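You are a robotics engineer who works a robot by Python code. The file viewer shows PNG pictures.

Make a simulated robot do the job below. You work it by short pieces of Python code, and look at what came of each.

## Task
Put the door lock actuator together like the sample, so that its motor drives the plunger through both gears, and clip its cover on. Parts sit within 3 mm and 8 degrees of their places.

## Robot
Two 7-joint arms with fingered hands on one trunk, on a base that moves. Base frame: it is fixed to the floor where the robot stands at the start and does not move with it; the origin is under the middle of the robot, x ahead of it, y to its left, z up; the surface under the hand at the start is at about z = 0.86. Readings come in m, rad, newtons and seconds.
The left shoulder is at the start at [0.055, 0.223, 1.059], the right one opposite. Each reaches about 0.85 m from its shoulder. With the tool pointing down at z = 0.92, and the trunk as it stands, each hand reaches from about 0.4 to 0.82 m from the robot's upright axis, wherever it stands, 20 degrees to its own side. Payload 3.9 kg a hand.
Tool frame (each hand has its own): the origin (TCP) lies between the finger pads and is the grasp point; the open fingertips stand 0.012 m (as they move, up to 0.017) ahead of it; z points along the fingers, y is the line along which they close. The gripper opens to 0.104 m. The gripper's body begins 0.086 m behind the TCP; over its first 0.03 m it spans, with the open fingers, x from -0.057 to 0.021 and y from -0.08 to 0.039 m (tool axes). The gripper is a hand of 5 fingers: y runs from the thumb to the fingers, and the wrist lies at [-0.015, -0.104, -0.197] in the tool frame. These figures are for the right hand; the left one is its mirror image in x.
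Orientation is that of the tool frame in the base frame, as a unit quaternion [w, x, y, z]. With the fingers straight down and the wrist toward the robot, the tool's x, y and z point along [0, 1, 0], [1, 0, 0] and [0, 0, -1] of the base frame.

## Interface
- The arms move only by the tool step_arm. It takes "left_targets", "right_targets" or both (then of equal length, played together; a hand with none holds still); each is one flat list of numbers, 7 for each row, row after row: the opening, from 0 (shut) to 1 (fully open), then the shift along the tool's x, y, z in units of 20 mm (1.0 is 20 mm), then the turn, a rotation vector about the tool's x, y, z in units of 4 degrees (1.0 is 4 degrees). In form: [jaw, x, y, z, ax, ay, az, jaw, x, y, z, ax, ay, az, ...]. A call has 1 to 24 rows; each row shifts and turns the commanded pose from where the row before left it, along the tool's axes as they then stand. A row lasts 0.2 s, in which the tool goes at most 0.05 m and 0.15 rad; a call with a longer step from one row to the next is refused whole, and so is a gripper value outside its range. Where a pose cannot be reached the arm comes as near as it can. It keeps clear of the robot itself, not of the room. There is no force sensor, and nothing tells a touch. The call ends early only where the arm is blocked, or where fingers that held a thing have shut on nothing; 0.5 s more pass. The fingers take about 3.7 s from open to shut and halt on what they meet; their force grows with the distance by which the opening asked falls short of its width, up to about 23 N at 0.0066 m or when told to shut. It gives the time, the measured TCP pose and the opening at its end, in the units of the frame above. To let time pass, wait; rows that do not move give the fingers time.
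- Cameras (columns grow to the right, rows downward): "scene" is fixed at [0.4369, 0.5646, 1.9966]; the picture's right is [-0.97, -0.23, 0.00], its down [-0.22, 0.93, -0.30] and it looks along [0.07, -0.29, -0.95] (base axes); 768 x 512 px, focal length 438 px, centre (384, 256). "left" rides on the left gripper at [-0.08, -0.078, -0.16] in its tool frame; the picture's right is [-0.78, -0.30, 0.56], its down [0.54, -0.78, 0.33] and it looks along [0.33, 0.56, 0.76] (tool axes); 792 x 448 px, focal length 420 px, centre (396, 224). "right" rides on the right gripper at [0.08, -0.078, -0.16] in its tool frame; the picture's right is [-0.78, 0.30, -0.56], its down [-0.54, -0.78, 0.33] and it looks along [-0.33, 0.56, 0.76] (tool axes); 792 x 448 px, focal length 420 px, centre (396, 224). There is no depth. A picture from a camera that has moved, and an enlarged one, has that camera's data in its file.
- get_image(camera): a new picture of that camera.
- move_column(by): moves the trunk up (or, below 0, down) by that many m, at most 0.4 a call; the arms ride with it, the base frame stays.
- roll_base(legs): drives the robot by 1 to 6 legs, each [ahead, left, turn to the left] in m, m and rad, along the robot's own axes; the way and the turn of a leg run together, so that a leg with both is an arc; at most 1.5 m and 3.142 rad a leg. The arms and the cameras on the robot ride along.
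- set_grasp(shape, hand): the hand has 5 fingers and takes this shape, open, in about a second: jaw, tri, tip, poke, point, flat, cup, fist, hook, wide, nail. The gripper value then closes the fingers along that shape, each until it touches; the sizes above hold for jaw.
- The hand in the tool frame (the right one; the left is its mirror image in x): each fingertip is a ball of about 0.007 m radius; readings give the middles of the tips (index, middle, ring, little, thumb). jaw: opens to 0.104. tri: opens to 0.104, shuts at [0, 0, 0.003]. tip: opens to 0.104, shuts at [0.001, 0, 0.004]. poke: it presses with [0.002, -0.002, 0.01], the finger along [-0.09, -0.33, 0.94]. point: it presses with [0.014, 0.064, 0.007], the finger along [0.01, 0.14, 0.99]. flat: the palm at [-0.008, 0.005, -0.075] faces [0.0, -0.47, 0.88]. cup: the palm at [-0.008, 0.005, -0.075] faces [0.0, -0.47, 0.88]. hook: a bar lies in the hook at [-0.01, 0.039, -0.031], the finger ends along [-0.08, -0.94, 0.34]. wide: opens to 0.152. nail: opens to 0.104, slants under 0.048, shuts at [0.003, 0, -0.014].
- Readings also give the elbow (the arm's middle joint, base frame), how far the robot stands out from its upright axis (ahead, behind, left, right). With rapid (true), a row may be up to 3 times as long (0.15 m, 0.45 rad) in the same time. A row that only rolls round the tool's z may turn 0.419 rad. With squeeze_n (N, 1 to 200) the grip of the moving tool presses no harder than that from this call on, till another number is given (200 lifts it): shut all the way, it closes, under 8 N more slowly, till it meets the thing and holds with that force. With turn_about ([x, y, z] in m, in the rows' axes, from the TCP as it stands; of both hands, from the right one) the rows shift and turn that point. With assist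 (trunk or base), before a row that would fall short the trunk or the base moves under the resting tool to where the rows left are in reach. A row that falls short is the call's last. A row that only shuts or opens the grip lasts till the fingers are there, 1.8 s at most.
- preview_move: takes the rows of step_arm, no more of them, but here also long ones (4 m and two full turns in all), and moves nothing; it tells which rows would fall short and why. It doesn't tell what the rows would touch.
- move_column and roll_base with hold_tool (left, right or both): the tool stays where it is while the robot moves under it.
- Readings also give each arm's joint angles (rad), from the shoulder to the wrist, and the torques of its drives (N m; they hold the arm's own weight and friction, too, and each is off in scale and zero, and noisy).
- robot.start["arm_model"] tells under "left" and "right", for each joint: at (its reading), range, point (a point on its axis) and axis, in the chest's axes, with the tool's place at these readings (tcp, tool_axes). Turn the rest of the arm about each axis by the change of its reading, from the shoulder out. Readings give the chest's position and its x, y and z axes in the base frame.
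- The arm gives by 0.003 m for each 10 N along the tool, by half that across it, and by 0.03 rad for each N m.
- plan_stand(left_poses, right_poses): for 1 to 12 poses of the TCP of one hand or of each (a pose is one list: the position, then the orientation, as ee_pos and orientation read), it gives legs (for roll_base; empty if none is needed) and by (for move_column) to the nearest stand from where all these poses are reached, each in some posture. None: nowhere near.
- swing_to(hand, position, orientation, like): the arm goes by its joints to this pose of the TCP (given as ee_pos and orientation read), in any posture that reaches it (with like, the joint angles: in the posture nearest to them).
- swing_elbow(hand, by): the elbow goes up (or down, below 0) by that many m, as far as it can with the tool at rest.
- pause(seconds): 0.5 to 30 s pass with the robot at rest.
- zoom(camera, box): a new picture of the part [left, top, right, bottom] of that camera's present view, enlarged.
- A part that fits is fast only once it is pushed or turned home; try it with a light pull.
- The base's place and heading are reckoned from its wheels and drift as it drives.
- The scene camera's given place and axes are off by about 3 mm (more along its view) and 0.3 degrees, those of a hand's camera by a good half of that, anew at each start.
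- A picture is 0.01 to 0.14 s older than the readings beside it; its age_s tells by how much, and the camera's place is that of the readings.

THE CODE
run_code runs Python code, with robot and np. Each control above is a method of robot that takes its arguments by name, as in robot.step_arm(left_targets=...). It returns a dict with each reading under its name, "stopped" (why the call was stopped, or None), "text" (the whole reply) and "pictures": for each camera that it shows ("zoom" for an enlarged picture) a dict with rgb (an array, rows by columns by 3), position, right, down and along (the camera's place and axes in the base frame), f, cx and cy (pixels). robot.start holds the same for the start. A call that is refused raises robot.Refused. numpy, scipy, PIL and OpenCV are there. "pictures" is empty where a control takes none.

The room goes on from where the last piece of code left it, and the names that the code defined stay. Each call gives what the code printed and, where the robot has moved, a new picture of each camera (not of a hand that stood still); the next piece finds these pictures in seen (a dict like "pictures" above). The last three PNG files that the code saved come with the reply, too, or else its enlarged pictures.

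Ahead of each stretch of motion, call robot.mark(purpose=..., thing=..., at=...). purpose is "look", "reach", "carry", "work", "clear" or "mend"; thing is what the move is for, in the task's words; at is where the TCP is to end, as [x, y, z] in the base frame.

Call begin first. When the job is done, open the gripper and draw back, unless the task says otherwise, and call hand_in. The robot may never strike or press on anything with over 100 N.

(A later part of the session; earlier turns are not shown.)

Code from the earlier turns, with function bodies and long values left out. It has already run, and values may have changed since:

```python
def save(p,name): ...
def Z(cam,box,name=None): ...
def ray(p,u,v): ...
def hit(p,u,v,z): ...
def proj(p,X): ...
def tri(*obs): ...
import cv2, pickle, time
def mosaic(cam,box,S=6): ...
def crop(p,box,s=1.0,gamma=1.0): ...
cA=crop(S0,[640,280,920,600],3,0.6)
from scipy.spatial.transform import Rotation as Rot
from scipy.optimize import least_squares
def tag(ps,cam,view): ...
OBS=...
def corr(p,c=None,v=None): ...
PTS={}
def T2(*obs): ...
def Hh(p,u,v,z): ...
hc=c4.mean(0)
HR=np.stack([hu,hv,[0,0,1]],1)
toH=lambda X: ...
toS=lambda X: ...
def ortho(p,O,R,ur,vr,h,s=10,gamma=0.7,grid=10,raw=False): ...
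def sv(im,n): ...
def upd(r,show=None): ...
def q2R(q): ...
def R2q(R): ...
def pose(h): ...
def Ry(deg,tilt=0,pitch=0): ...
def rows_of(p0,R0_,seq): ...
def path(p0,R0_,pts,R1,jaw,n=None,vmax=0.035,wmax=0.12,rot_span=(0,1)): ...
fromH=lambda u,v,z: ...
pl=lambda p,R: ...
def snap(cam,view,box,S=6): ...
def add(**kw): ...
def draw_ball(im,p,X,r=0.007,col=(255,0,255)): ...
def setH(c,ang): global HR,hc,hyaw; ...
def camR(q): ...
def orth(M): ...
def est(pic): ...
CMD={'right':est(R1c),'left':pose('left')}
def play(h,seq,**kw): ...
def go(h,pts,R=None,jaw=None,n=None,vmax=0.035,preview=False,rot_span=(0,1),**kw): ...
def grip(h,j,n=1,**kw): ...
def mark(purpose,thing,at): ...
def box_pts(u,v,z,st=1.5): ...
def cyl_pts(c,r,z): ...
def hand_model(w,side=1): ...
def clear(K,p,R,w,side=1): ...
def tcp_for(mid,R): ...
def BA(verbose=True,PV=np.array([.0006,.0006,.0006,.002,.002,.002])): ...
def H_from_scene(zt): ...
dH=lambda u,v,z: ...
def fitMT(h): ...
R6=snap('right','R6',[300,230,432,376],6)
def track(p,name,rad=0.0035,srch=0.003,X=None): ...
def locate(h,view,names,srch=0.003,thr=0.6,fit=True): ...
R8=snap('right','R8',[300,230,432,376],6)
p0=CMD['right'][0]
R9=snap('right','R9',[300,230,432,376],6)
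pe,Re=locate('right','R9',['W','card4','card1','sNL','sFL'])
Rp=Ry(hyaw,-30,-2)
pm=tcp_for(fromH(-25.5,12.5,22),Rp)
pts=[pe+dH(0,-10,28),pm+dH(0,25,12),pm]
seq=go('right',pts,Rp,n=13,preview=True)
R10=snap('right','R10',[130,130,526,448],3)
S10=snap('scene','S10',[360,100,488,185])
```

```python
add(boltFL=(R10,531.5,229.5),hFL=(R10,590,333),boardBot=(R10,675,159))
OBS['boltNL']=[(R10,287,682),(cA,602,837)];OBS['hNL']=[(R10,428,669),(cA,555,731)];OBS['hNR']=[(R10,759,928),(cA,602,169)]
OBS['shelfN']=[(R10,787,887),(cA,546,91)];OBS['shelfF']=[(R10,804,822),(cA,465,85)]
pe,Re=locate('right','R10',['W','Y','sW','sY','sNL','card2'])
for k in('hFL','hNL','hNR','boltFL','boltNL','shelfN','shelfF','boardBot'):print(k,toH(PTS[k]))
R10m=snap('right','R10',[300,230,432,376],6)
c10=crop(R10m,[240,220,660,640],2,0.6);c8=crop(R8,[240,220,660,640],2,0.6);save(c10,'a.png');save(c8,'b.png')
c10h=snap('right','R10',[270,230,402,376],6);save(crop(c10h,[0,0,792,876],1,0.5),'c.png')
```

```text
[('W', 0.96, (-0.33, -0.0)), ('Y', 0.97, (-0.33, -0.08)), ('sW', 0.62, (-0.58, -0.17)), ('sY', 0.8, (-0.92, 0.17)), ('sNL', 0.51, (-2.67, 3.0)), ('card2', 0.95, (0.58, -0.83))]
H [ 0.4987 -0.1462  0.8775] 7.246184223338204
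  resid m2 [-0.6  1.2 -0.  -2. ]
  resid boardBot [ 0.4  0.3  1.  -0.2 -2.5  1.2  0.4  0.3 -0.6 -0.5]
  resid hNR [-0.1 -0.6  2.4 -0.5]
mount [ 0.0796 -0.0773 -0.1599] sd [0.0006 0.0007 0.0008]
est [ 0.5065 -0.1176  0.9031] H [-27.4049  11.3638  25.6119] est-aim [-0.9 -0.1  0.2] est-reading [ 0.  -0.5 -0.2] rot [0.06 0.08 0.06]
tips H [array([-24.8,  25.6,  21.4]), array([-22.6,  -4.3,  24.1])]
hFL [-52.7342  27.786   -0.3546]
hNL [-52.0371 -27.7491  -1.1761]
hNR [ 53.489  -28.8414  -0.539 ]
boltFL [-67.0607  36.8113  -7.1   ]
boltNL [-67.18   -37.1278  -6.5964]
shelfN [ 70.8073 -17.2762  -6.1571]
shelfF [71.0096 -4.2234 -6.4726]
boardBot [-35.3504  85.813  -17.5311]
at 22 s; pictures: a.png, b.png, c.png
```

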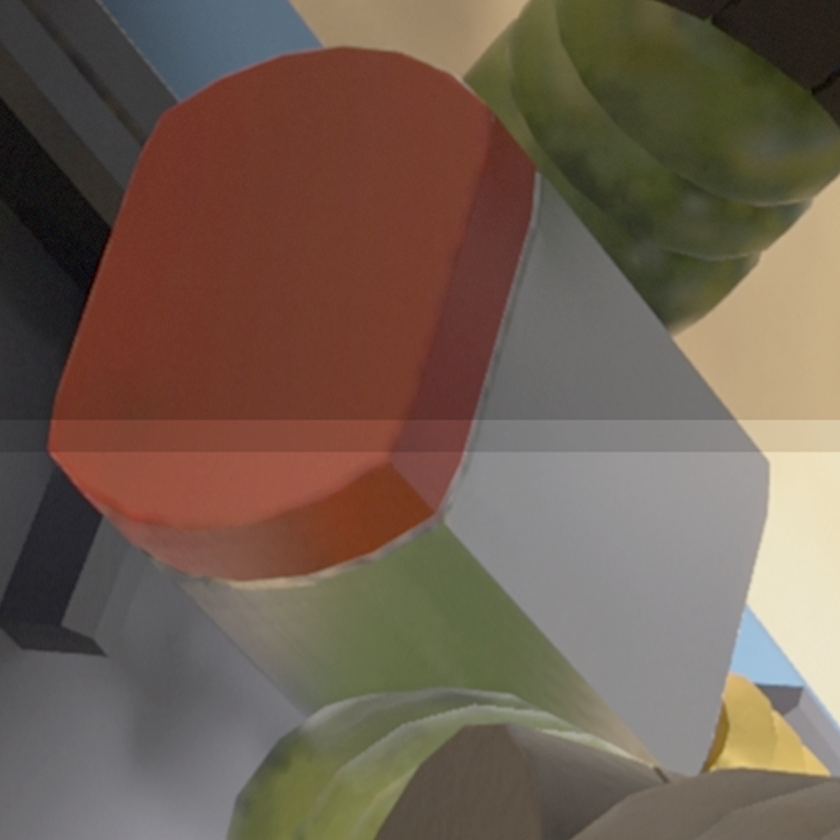

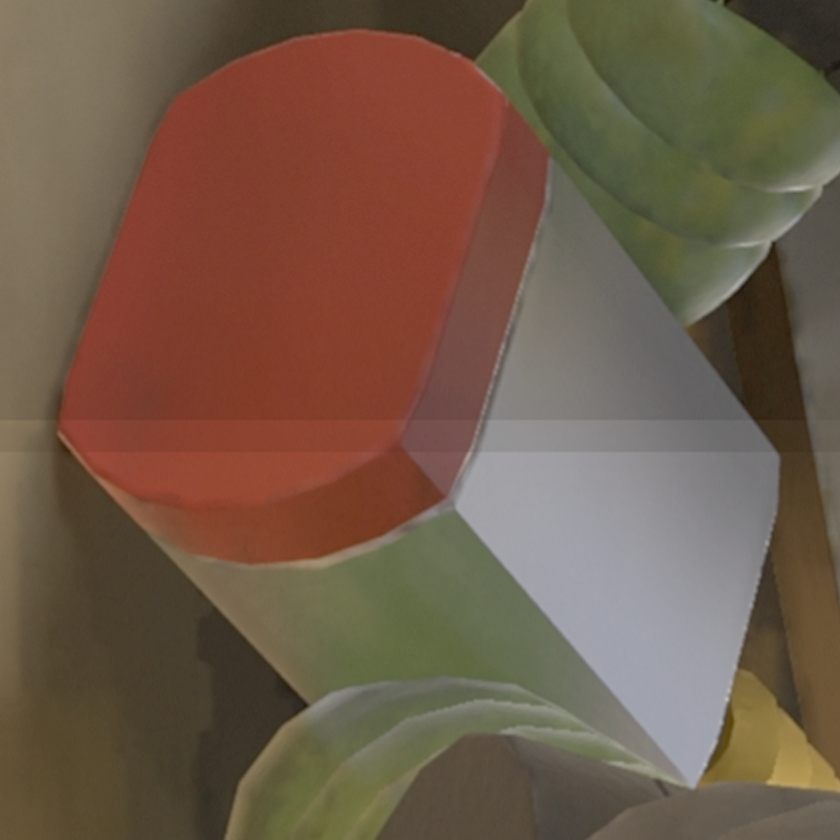

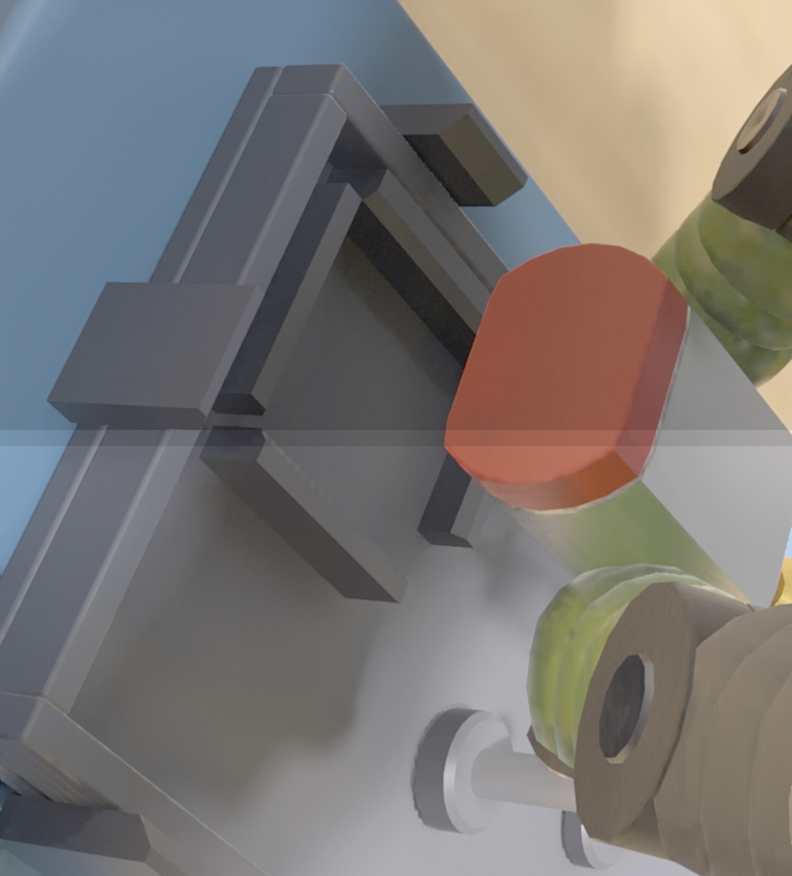

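```python
for k in('m1','m2'):OBS.pop(k,None)
OBS['boardBot']=[o for o in OBS['boardBot'] if o[0]['view'] not in('R1','R2')]
OBS['hNR'][0]=(R10,759,925);OBS['hNL'][0]=(c10h,20,740);OBS['hFL'][-1]=(c10h,343,64);BA(False);fitMT('right')
c6=crop(R6,[100,100,792,876],1,0.7);ztab=PTS['boardBot'][2];print('table',toH(PTS['boardBot']))
P=np.array([toH(Hh(c6,*q,ztab+0.0151)) for q in [(526,328),(480,490),(412,180),(360,347),(390,147),(333,314)]]+[toH(Hh(c6,*q,ztab)) for q in [(221,147),(166,310)]])
ax=P[0]+P[1]-P[2]-P[3];ax/=np.linalg.norm(ax);Rm_=np.stack([ax,np.cross([0,0,1],ax),[0,0,1]],1);MM=(P-P[[0,1,4,5]].mean(0))@Rm_;print(MM.round(1))
def pnp(obs,x0,sig,spx=0.25):
    # obs: (picture, model point mm, u, v); x = H position mm + rotvec deg
    x0=np.array(x0,float);cs=[corr(o[0]) for o in obs]
    def res(x):
        R_=Rot.from_rotvec(np.radians(x[3:])).as_matrix()
        return np.concatenate([(proj(q,fromH(*(x[:3]+R_@o[1])))-o[2:])/(q['f']/420*spx) for q,o in zip(cs,obs)]+[(x-x0)/np.array(sig)])
    s=least_squares(res,x0);print('pose',s.x.round(2),'sd',np.sqrt(np.diag(np.linalg.inv(s.jac.T@s.jac))).round(2),'res',s.fun.round(1));return s.x
uv=[(769,462),None,(540,176),(443,520),(494,115),(389,459),(163,116),(48,452)]
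x=pnp([(c10,m,*q) for m,q in zip(MM,uv) if q],[-27.5,10.8,27,0,0,0],[2,1,2,3,3,3],0.15)
print(est(c10)[0],toH(est(c10)[0]))
for k,a,b in [('pocket rear wall far top',(348,183),(258,669)),('near wall front top',(407,580),(396,545)),('near wall rear top',(260,463),(399,668)),('front wall near',(473,548),(354,516))]:
    X,e=T2((c10h,*a),(cA,*b));print(k,toH(X),e)
```

```text
H [ 0.4987 -0.1464  0.8776] 7.25826296366354
mount [ 0.0796 -0.0773 -0.16  ] sd [0.0006 0.0007 0.0008]
table [-35.6484  85.4068 -17.0633]
[[ 13.    6.9   0. ]
 [ 13.1  -7.1   0. ]
 [ -8.9   6.7   0. ]
 [ -8.6  -6.9   0. ]
 [-13.    7.    0. ]
 [-13.   -6.8   0. ]
 [-12.5   7.2 -15.1]
 [-11.7  -6.4 -15.1]]
pose [-28.89   9.2   28.61  -0.87   0.03   2.47] sd [0.34 0.2  0.24 0.18 0.19 0.17] res [ 0.9 -0.3  0.2  2.  -0.2  0.   1.   0.7 -0.5 -0.9 -3.8  0.2  2.4 -1.9
 -0.7 -1.6  0.8 -0.3  0.   0.8]
[ 0.5065 -0.1177  0.9031] [-27.5148  11.3175  25.5904]
pocket rear wall far top [-46.2717  20.9037  -0.223 ] [0.0002, 0.0002]
near wall front top [-20.8082   0.406   -0.5926] [0.0, 0.0]
near wall rear top [-43.7586  -2.0151   0.5743] [0.0003, 0.0003]
front wall near [-15.5405   7.0695  -0.3399] [0.0008, 0.0008]
at 22 s; pictures: none, as the robot has not moved
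```

```python
p0=CMD['right'][0];Rp=Ry(hyaw-2.4,-30,-2)
go('right',[p0+dH(-1.9,1.7,-5),p0+dH(-1.9,1.7,-12.3)],Rp,n=5)
LM=['W','Y','sY','card2','boltFL','boltNL','hFL','hNL','shelfN']
pe,Re=locate('right','R11',LM)
R11=snap('right','R11',[290,230,422,376],6);im=crop(R11,[0,0,792,876],1,0.5)
def wire(pic,segs,col=(0,255,0)):
    q=corr(pic)
    for s_ in segs:
        P=np.array([proj(q,fromH(*a))-.5 for a in s_]);cv2.polylines(pic['rgb'],[(P*16).astype(np.int32)],False,col,1,cv2.LINE_AA,4)
wire(im,[[(-44.3,0.4,-.4),(-14.9,0.4,-.4),(-14.9,22.7,-.4),(-44.3,22.7,-.4),(-44.3,.4,-.4)]]);save(im,'a.png')
```

```text
t 23.2 right [ 0.508  -0.1154  0.8906] yaw 5.7 z-axis [ 0.0773 -0.4968 -0.8644] w 0.0098 
 tips [[-0.0002, 0.0141, 0.0054], [-0.0079, -0.0017, -0.0577], [-0.0255, -0.0053, -0.0651], [-0.0385, -0.0061, -0.0702], [-0.0034, -0.0158, 0.0032]] 
 q [1.899, 0.426, -1.728, 1.981, -2.222, 1.789, -1.908] tau [12.73, -0.44, 6.16, -2.77, -0.76, 0.34, 0.06]
 reading-aim mm [-0.9  0.   0. ] deg [-0.11 -0.11 -0.17]
[('W', 0.98, (-0.5, 0.58)), ('sY', 0.98, (-0.17, 0.33)), ('card2', 0.99, (0.42, -0.42)), ('boltFL', 0.93, (-0.67, 0.67)), ('boltNL', 0.73, (-0.92, 0.75)), ('hFL', 0.79, (-0.75, 0.67)), ('hNL', 0.25, (-0.75, 0.58)), ('shelfN', 0.86, (-0.83, 0.33))]
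H [ 0.4991 -0.146   0.8771] 7.260783519794558
mount [ 0.0799 -0.0769 -0.1597] sd [0.0006 0.0007 0.0007]
est [ 0.5074 -0.1155  0.8912] H [-29.1749  12.0783  14.0453] est-aim [-1.5 -0.1  0.6] est-reading [-0.6 -0.1  0.6] rot [-0.06 -0.08 -0.16]
tips H [array([-25.9,  26.2,   9.9]), array([-25.1,  -3.8,  12.5])]
at 23 s; pictures: scene, right, a.png
```

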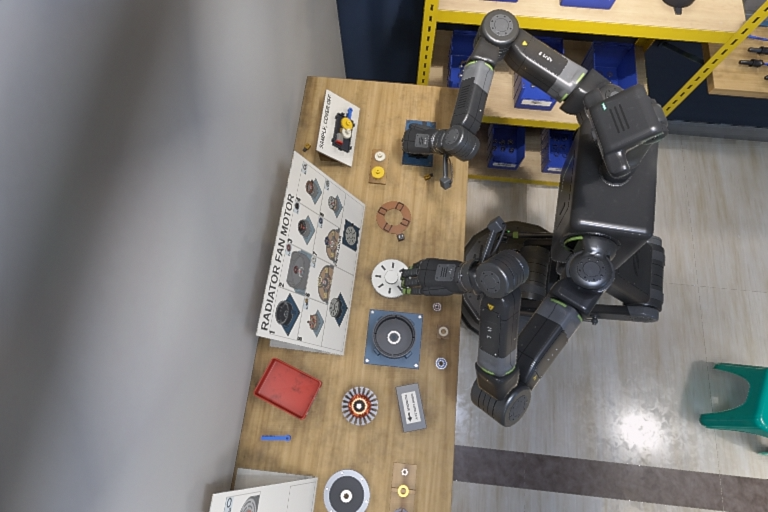

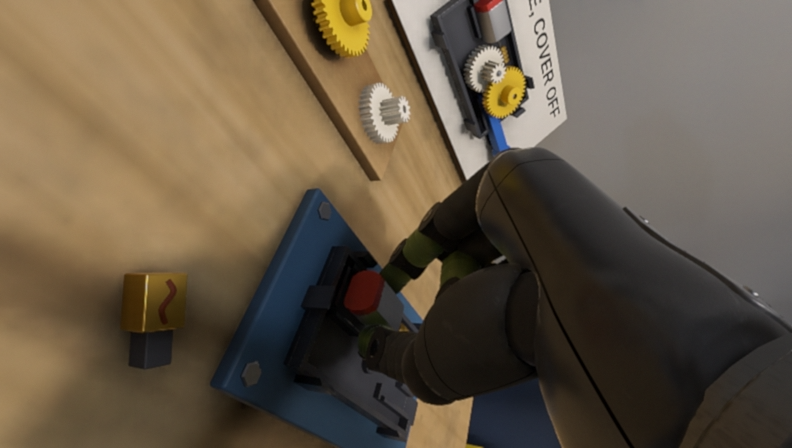

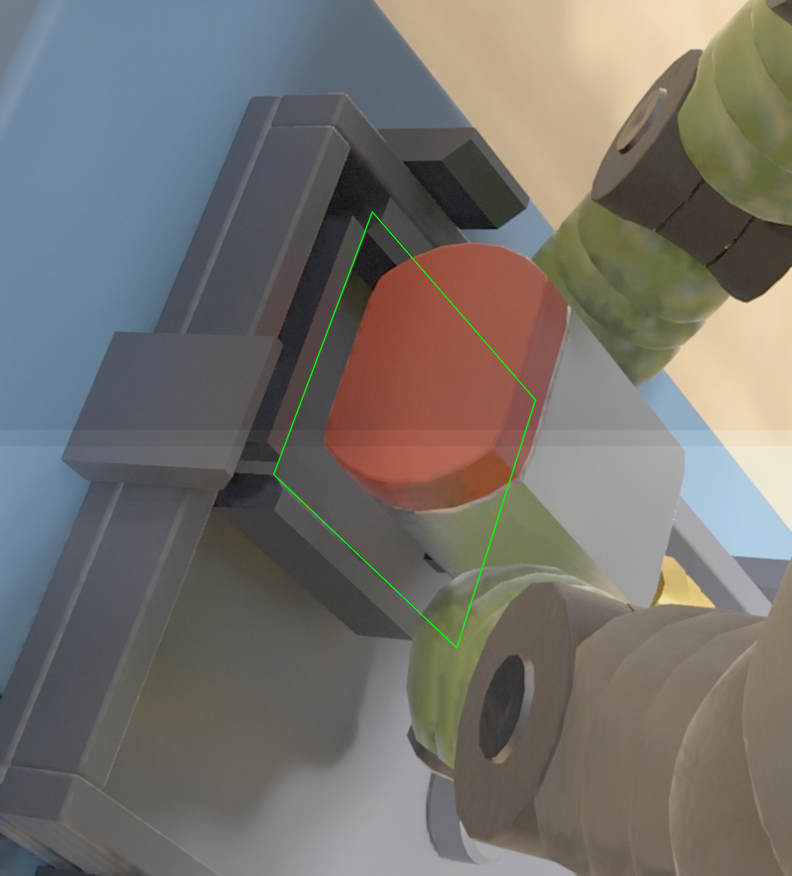

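```python
p0=CMD['right'][0];mark('carry','motor',p0+dH(0,1.1,-5.5))
go('right',[p0+dH(0,1.1,-1.5),p0+dH(0,1.1,-5.5)],n=4)
pe,Re=locate('right','R12',LM)
R12=snap('right','R12',[290,230,422,376],6);im=crop(R12,[0,0,792,876],1,0.5);save(im,'a.png')
```

```text
t 24.5 right [ 0.5096 -0.1147  0.8863] yaw 5.72 z-axis [ 0.0787 -0.4979 -0.8637] w 0.0098 
 tips [[-0.0002, 0.0141, 0.0054], [-0.0079, -0.0017, -0.0577], [-0.0255, -0.0053, -0.0651], [-0.0385, -0.0061, -0.0702], [-0.0034, -0.0158, 0.0032]] 
 q [1.89, 0.426, -1.737, 1.976, -2.232, 1.78, -1.906] tau [12.02, 0.64, 5.78, -1.52, -0.44, -0.17, 0.09]
 reading-aim mm [-0.4  0.6  1.2] deg [-0.18 -0.19 -0.15]
[('W', 0.96, (-2.92, 1.0)), ('sY', 0.99, (-1.83, 0.33)), ('card2', 0.99, (-1.83, 0.17)), ('boltFL', 0.93, (-1.75, 0.92)), ('boltNL', 0.71, (-1.08, 0.92)), ('hFL', 0.77, (-1.75, 1.08)), ('hNL', 0.23, (1.92, 1.33)), ('shelfN', 0.84, (-1.33, 2.08))]
H [ 0.499 -0.146  0.877] 7.255591639147056
mount [ 0.0799 -0.077  -0.1598] sd [0.0006 0.0007 0.0007]
est [ 0.5093 -0.1159  0.8866] H [-28.5875  14.077    9.56  ] est-aim [-0.6 -0.6  1.5] est-reading [-0.3 -1.2  0.3] rot [-0.06 -0.2  -0.21]
tips H [array([-25.3,  28.2,   5.5]), array([-24.5,  -1.8,   8. ])]
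at 25 s; pictures: scene, right, a.png
```

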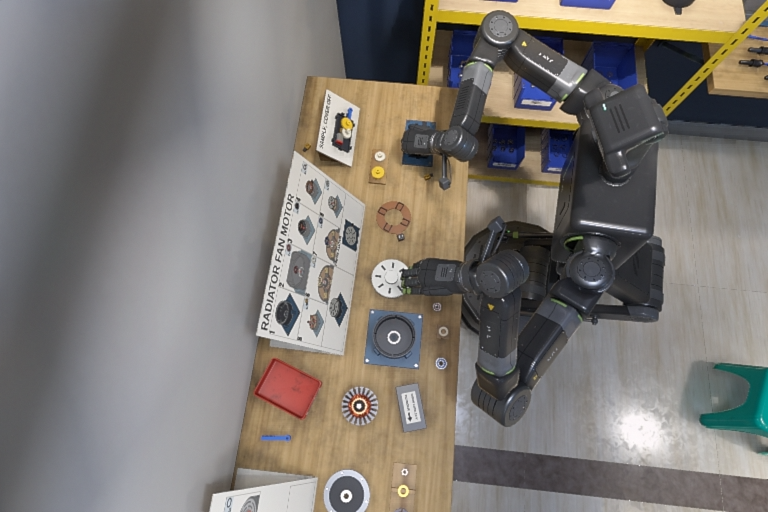

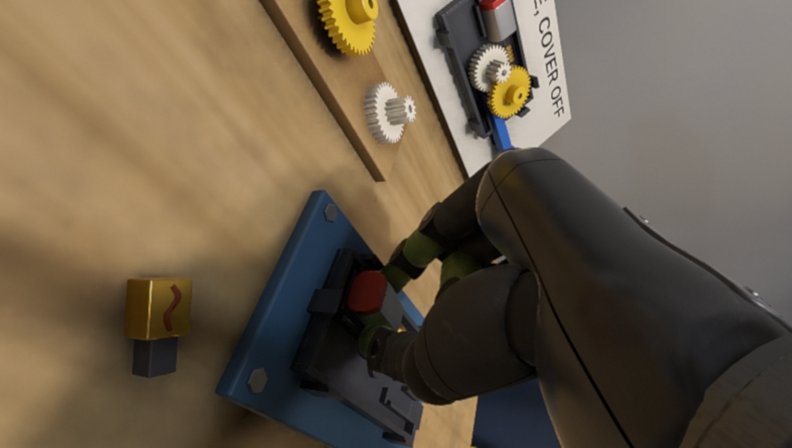

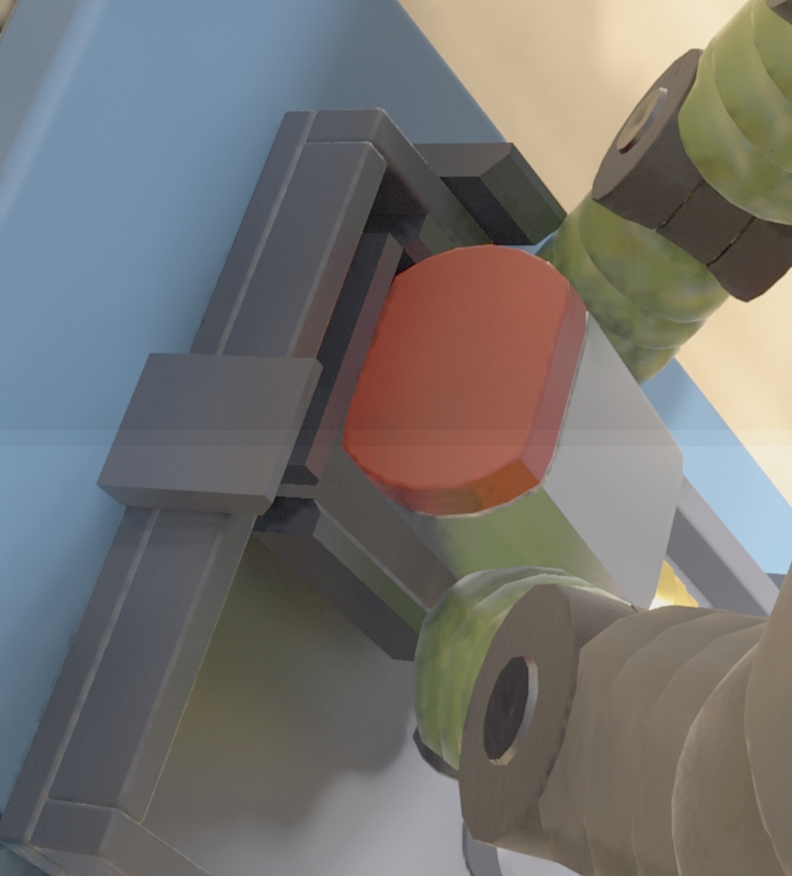

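```python
c12=crop(R12,[300,220,720,640],2,0.5);save(c12,'a.png')
uv=[(682,458),None,(588,313),(545,486),(568,277),(522,456),(396,276),(344,448)]
x=pnp([(R12,m,*q) for m,q in zip(MM,uv) if q],[-29,12.5,13,0,5,0],[2,1,2,5,8,5],0.15)
R_=Rot.from_rotvec(np.radians(x[3:])).as_matrix()
for m in([-13.4,7,-15],[-13.4,-7,-15],[13.4,7,-15],[13.4,-7,-15],[0,0,-7.5]):print((x[:3]+R_@m).round(1))
for q in[(396,276),(344,448),(403,245),(320,482)]:print(toH(Hh(R12,*q,hc[2]-0.0004)))
S12=snap('scene','S12',[360,100,488,185]);save(crop(S12,[230,230,470,420],4,0.5),'b.png')
```

```text
pose [-29.86  12.12  13.26  -2.04   4.3   -0.65] sd [0.35 0.19 0.24 0.18 0.18 0.16] res [ 2.  -2.3  1.7  1.3 -0.3 -1.5  3.6  5.8  0.2 -3.2 -5.2  2.7 -2.  -2.7
 -0.4 -0.4  0.1 -0.4 -0.1 -0.1]
[-44.3  18.8  -0.9]
[-44.4   4.8  -0.4]
[-17.6  18.4  -2.9]
[-17.7   4.4  -2.4]
[-30.4  11.9   5.8]
[-43.8646  18.8528  -0.4   ]
[-42.7672   5.1567  -0.4   ]
[-44.3436  21.262   -0.4   ]
[-44.059   1.792  -0.4  ]
at 25 s; pictures: a.png, b.png
```

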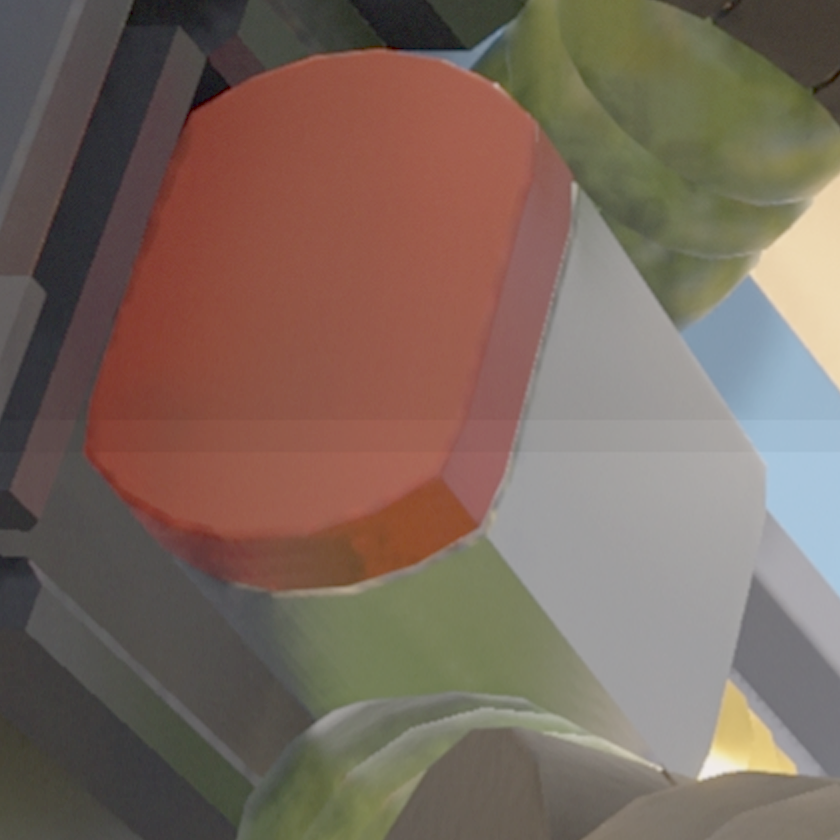

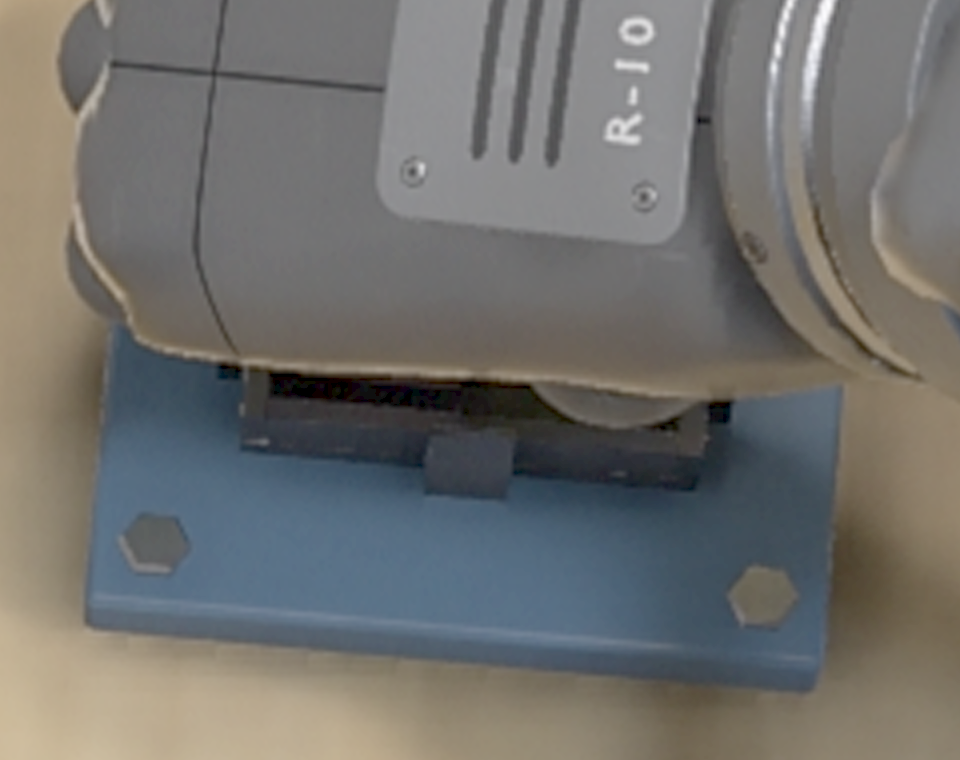

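```python
p0,R_=CMD['right'];mid=p0+R_@[0,0,0.0041];Rp=Ry(hyaw-2.0,-33,-2)
mark('mend','motor',tcp_for(mid+dH(1.3,-0.7,-0.5),Rp))
play('right',[(tcp_for(mid+dH(0.6,-0.3,0.9),Ry(hyaw-2.2,-31,-2)),Ry(hyaw-2.2,-31,-2),0),(tcp_for(mid+dH(1.3,-0.7,0.9),Ry(hyaw-2,-32,-2)),Ry(hyaw-2,-32,-2),0),(tcp_for(mid+dH(1.3,-0.7,0.1),Rp),Rp,0),(tcp_for(mid+dH(1.3,-0.7,-0.6),Rp),Rp,0)])
pe,Re=locate('right','R13',LM)
R13=snap('right','R13',[290,230,422,376],6);im=crop(R13,[0,0,792,876],1,0.5);save(im,'a.png')
```

```text
t 25.7 right [ 0.5084 -0.1171  0.8849] yaw 6.41 z-axis [ 0.0887 -0.5422 -0.8355] w 0.0098 
 tips [[0.0005, 0.0136, 0.0048], [-0.0079, -0.0017, -0.0577], [-0.0255, -0.0053, -0.0651], [-0.0385, -0.0061, -0.0702], [-0.0021, -0.0162, 0.003]] 
 q [1.948, 0.391, -1.813, 1.97, -2.208, 1.765, -1.892] tau [12.44, 0.28, 5.1, -1.96, -0.2, 0.43, -0.07]
 reading-aim mm [-1.  -0.5  0.4] deg [-0.24 -0.25  0.05]
[('W', 0.97, (-1.25, 1.0)), ('sY', 0.99, (-0.75, 0.83)), ('card2', 0.98, (-0.67, 0.75)), ('boltFL', 0.92, (-0.83, 0.92)), ('boltNL', 0.71, (-0.58, 0.92)), ('hFL', 0.79, (-0.92, 1.0)), ('hNL', 0.21, (2.5, 1.08)), ('shelfN', 0.85, (-0.75, 1.75))]
H [ 0.4991 -0.1459  0.8768] 7.262742208088127
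mount [ 0.08   -0.0769 -0.1598] sd [0.0006 0.0007 0.0007]
est [ 0.5087 -0.1165  0.8861] H [-27.9571  13.177    9.3584] est-aim [-0.7  0.1  1.7] est-reading [0.3 0.6 1.2] rot [-0.14 -0.24  0.09]
tips H [array([-25.6,  26.9,   5.5]), array([-24.8,  -3. ,   7.5])]
at 26 s; pictures: scene, right, a.png
```

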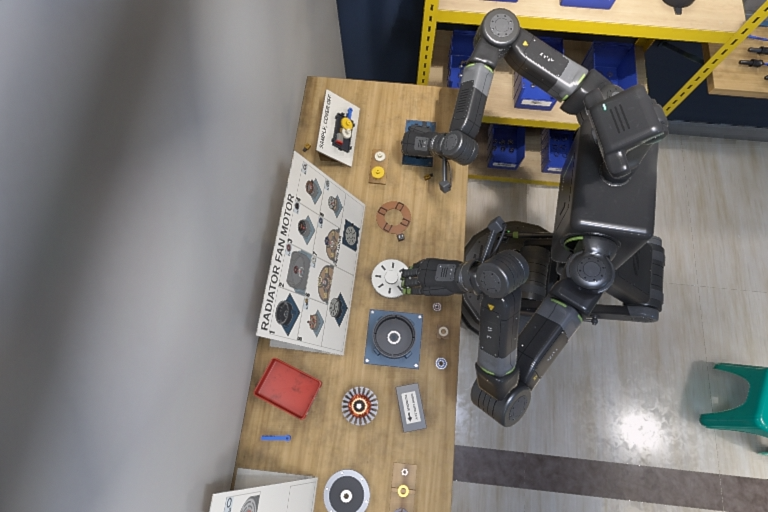

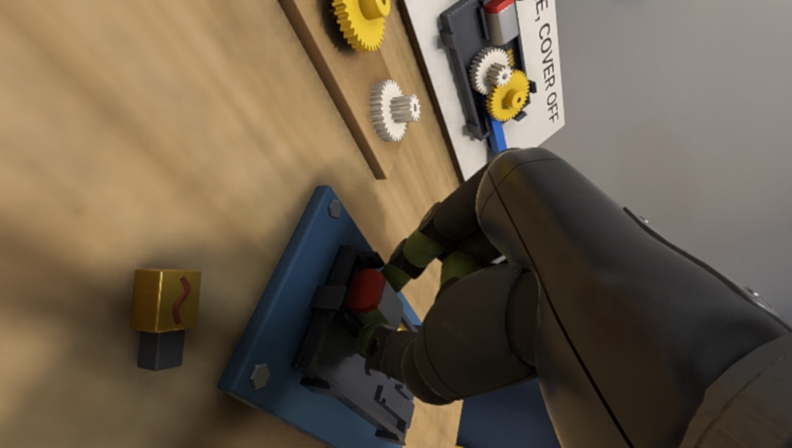

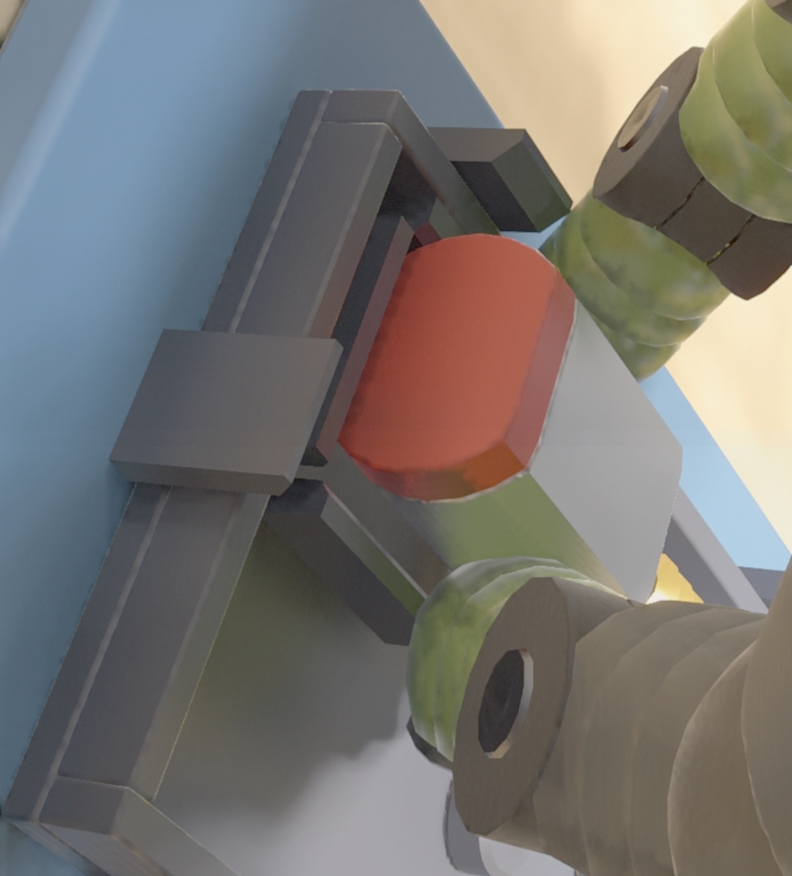

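```python
p0,R_=CMD['right'];mark('clear','motor',p0+dH(0,0,2))
play('right',[(p0+dH(0,0,.3),R_,0.24),(p0+dH(0,0,1),R_,0.24),(p0+dH(0,0,2),R_,0.24)])
pe,Re=locate('right','R14',LM)
R14=snap('right','R14',[290,230,422,376],6);im=crop(R14,[0,0,792,876],1,0.5);save(im,'a.png')
im=crop(R14,[250,180,750,680],2,0.5)
wire(im,[[(-42.7,4.7,8.7),(-16.5,4.7,8.7),(-16.5,18.6,8.7),(-42.7,18.6,8.7),(-42.7,4.7,8.7)]]);save(im,'b.png')
```

```text
t 27.6 right [ 0.5084 -0.1171  0.8849] yaw 6.36 z-axis [ 0.086  -0.5424 -0.8357] w 0.0273 
 tips [[0.0001, 0.0198, 0.0042], [-0.0086, -0.0041, -0.0474], [-0.0248, -0.0071, -0.056], [-0.0356, -0.0077, -0.0621], [-0.001, -0.0214, 0.0029]] 
 q [1.948, 0.391, -1.812, 1.969, -2.204, 1.766, -1.892] tau [13.55, -0.33, 5.87, -2.41, -0.76, 0.31, -0.02]
 reading-aim mm [-1.  -0.5 -1.6] deg [-0.25 -0.09  0.01]
[('W', 0.97, (-0.92, 0.67)), ('sY', 0.99, (-0.5, 0.58)), ('card2', 0.98, (-0.42, 0.5)), ('boltFL', 0.93, (-0.67, 0.67)), ('boltNL', 0.95, (-0.5, 0.58)), ('hFL', 0.79, (-0.67, 0.67)), ('hNL', 0.22, (2.42, 0.75)), ('shelfN', 0.84, (-0.5, 1.08))]
H [ 0.4992 -0.1458  0.8766] 7.268275870020446
mount [ 0.0801 -0.0767 -0.1598] sd [0.0006 0.0007 0.0007]
est [ 0.5086 -0.1164  0.8861] H [-27.959   13.0768   9.45  ] est-aim [-0.8  0.2 -0.4] est-reading [0.2 0.7 1.2] rot [-0.1  -0.12  0.03]
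tips H [array([-25.4,  32.9,   6.5]), array([-25.9,  -8.3,   6.9])]
at 28 s; pictures: scene, right, a.png, b.png
```

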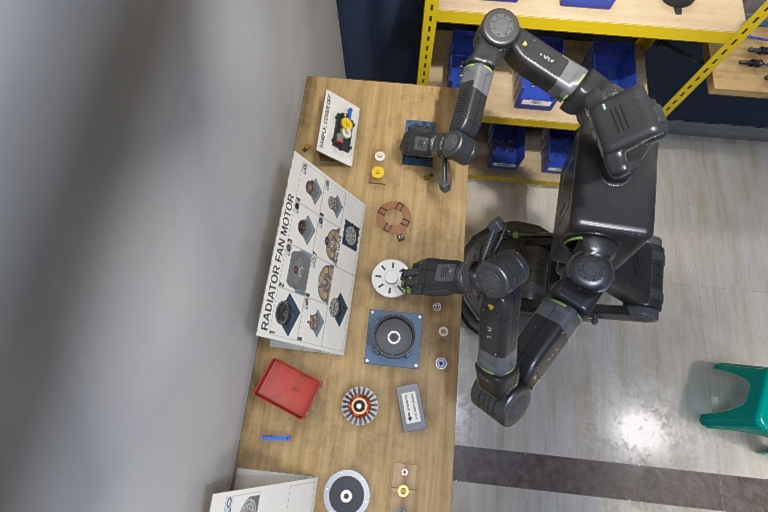

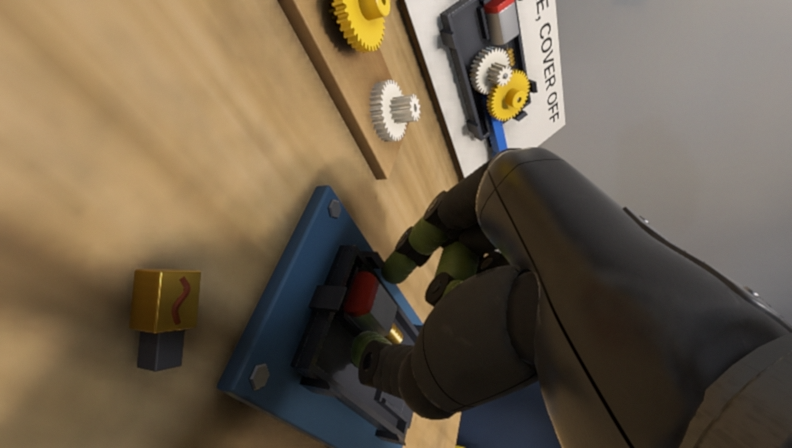

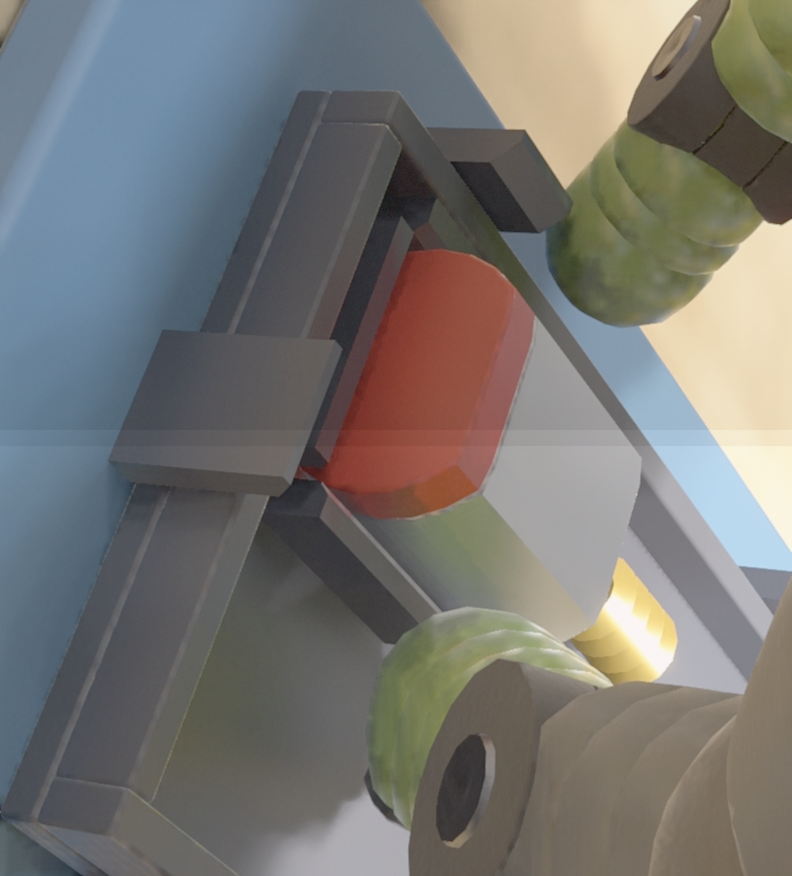

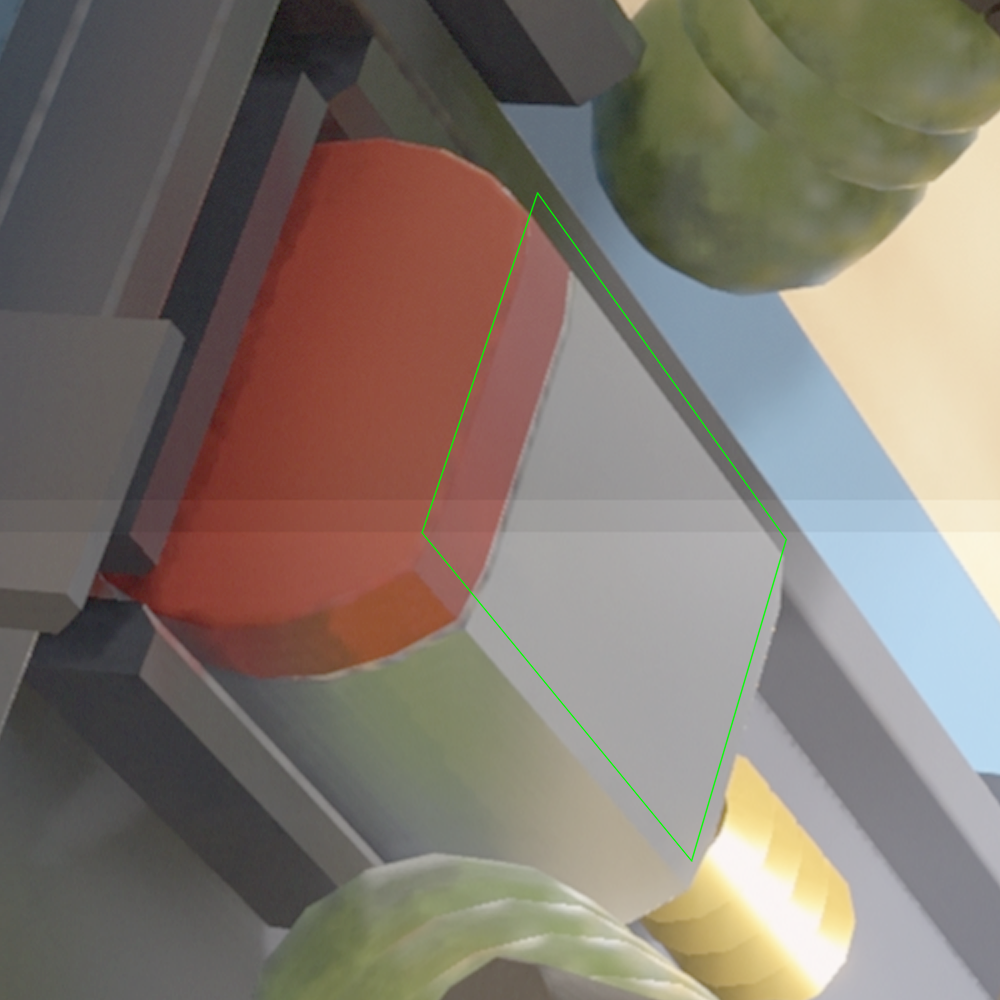

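```python
CMD['right']=(pe,CMD['right'][1])
Ru=Ry(hyaw);it=np.array([0.0001,0.0198,0.0042]);pp_=fromH(-29.6,11,8.7+7+7)-Ru@it
mark('work','motor',pp_-[0,0,0.009])
go('right',[pe+dH(0,0,17),pp_+dH(0,3,3),pp_],Ru,n=8,rot_span=(0.1,1))
pe,Re=locate('right','R15',LM+['card4'])
R15=snap('right','R15',[240,200,504,448],4);save(crop(R15,[0,0,1056,992],1,0.55),'a.png')
S15=snap('scene','S15',[360,100,488,185]);sv(ortho(S15,hc,HR,(-58,58),(-35,35),8.7,9,0.55),'b.png')
```

```text
t 29.8 right [ 0.4867 -0.1179  0.9049] yaw 7.38 z-axis [-0.0013 -0.0015 -1.    ] w 0.0273 
 tips [[0.0001, 0.0198, 0.0042], [-0.0091, -0.0048, -0.0473], [-0.0253, -0.0069, -0.0552], [-0.0363, -0.0077, -0.0612], [-0.001, -0.0214, 0.0029]] 
 q [1.866, 0.771, -1.573, 2.131, -2.053, 1.391, -1.862] tau [11.51, -1.74, 6.39, -1.94, -0.65, -0.43, -0.03]
 reading-aim mm [-0.  -0.2  1.4] deg [-0.09  0.08  0.11]
[('W', 0.96, (3.0, 0.08)), ('Y', 0.96, (2.67, 0.58)), ('sY', 0.93, (2.58, 0.25)), ('card2', 0.87, (3.0, 0.08)), ('boltFL', 0.82, (2.08, 0.08)), ('boltNL', 0.63, (1.42, -0.08)), ('hFL', 0.48, (2.08, -0.42)), ('hNL', 0.3, (1.42, 2.5)), ('shelfN', 0.57, (2.0, -1.83)), ('card4', 0.86, (2.17, 0.42))]
H [ 0.4992 -0.1461  0.8768] 7.251520086873171
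mount [ 0.0798 -0.0769 -0.1599] sd [0.0006 0.0007 0.0007]
est [ 0.4865 -0.1177  0.9048] H [-29.7869  -9.0605  27.9597] est-aim [-0.3 -0.   1.2] est-reading [-0.2  0.2 -0.1] rot [-0.14  0.15  0.12]
tips H [array([-29.9,  10.7,  23.7]), array([-28.7, -30.5,  25.1])]
at 30 s; pictures: scene, right, a.png, b.png
```

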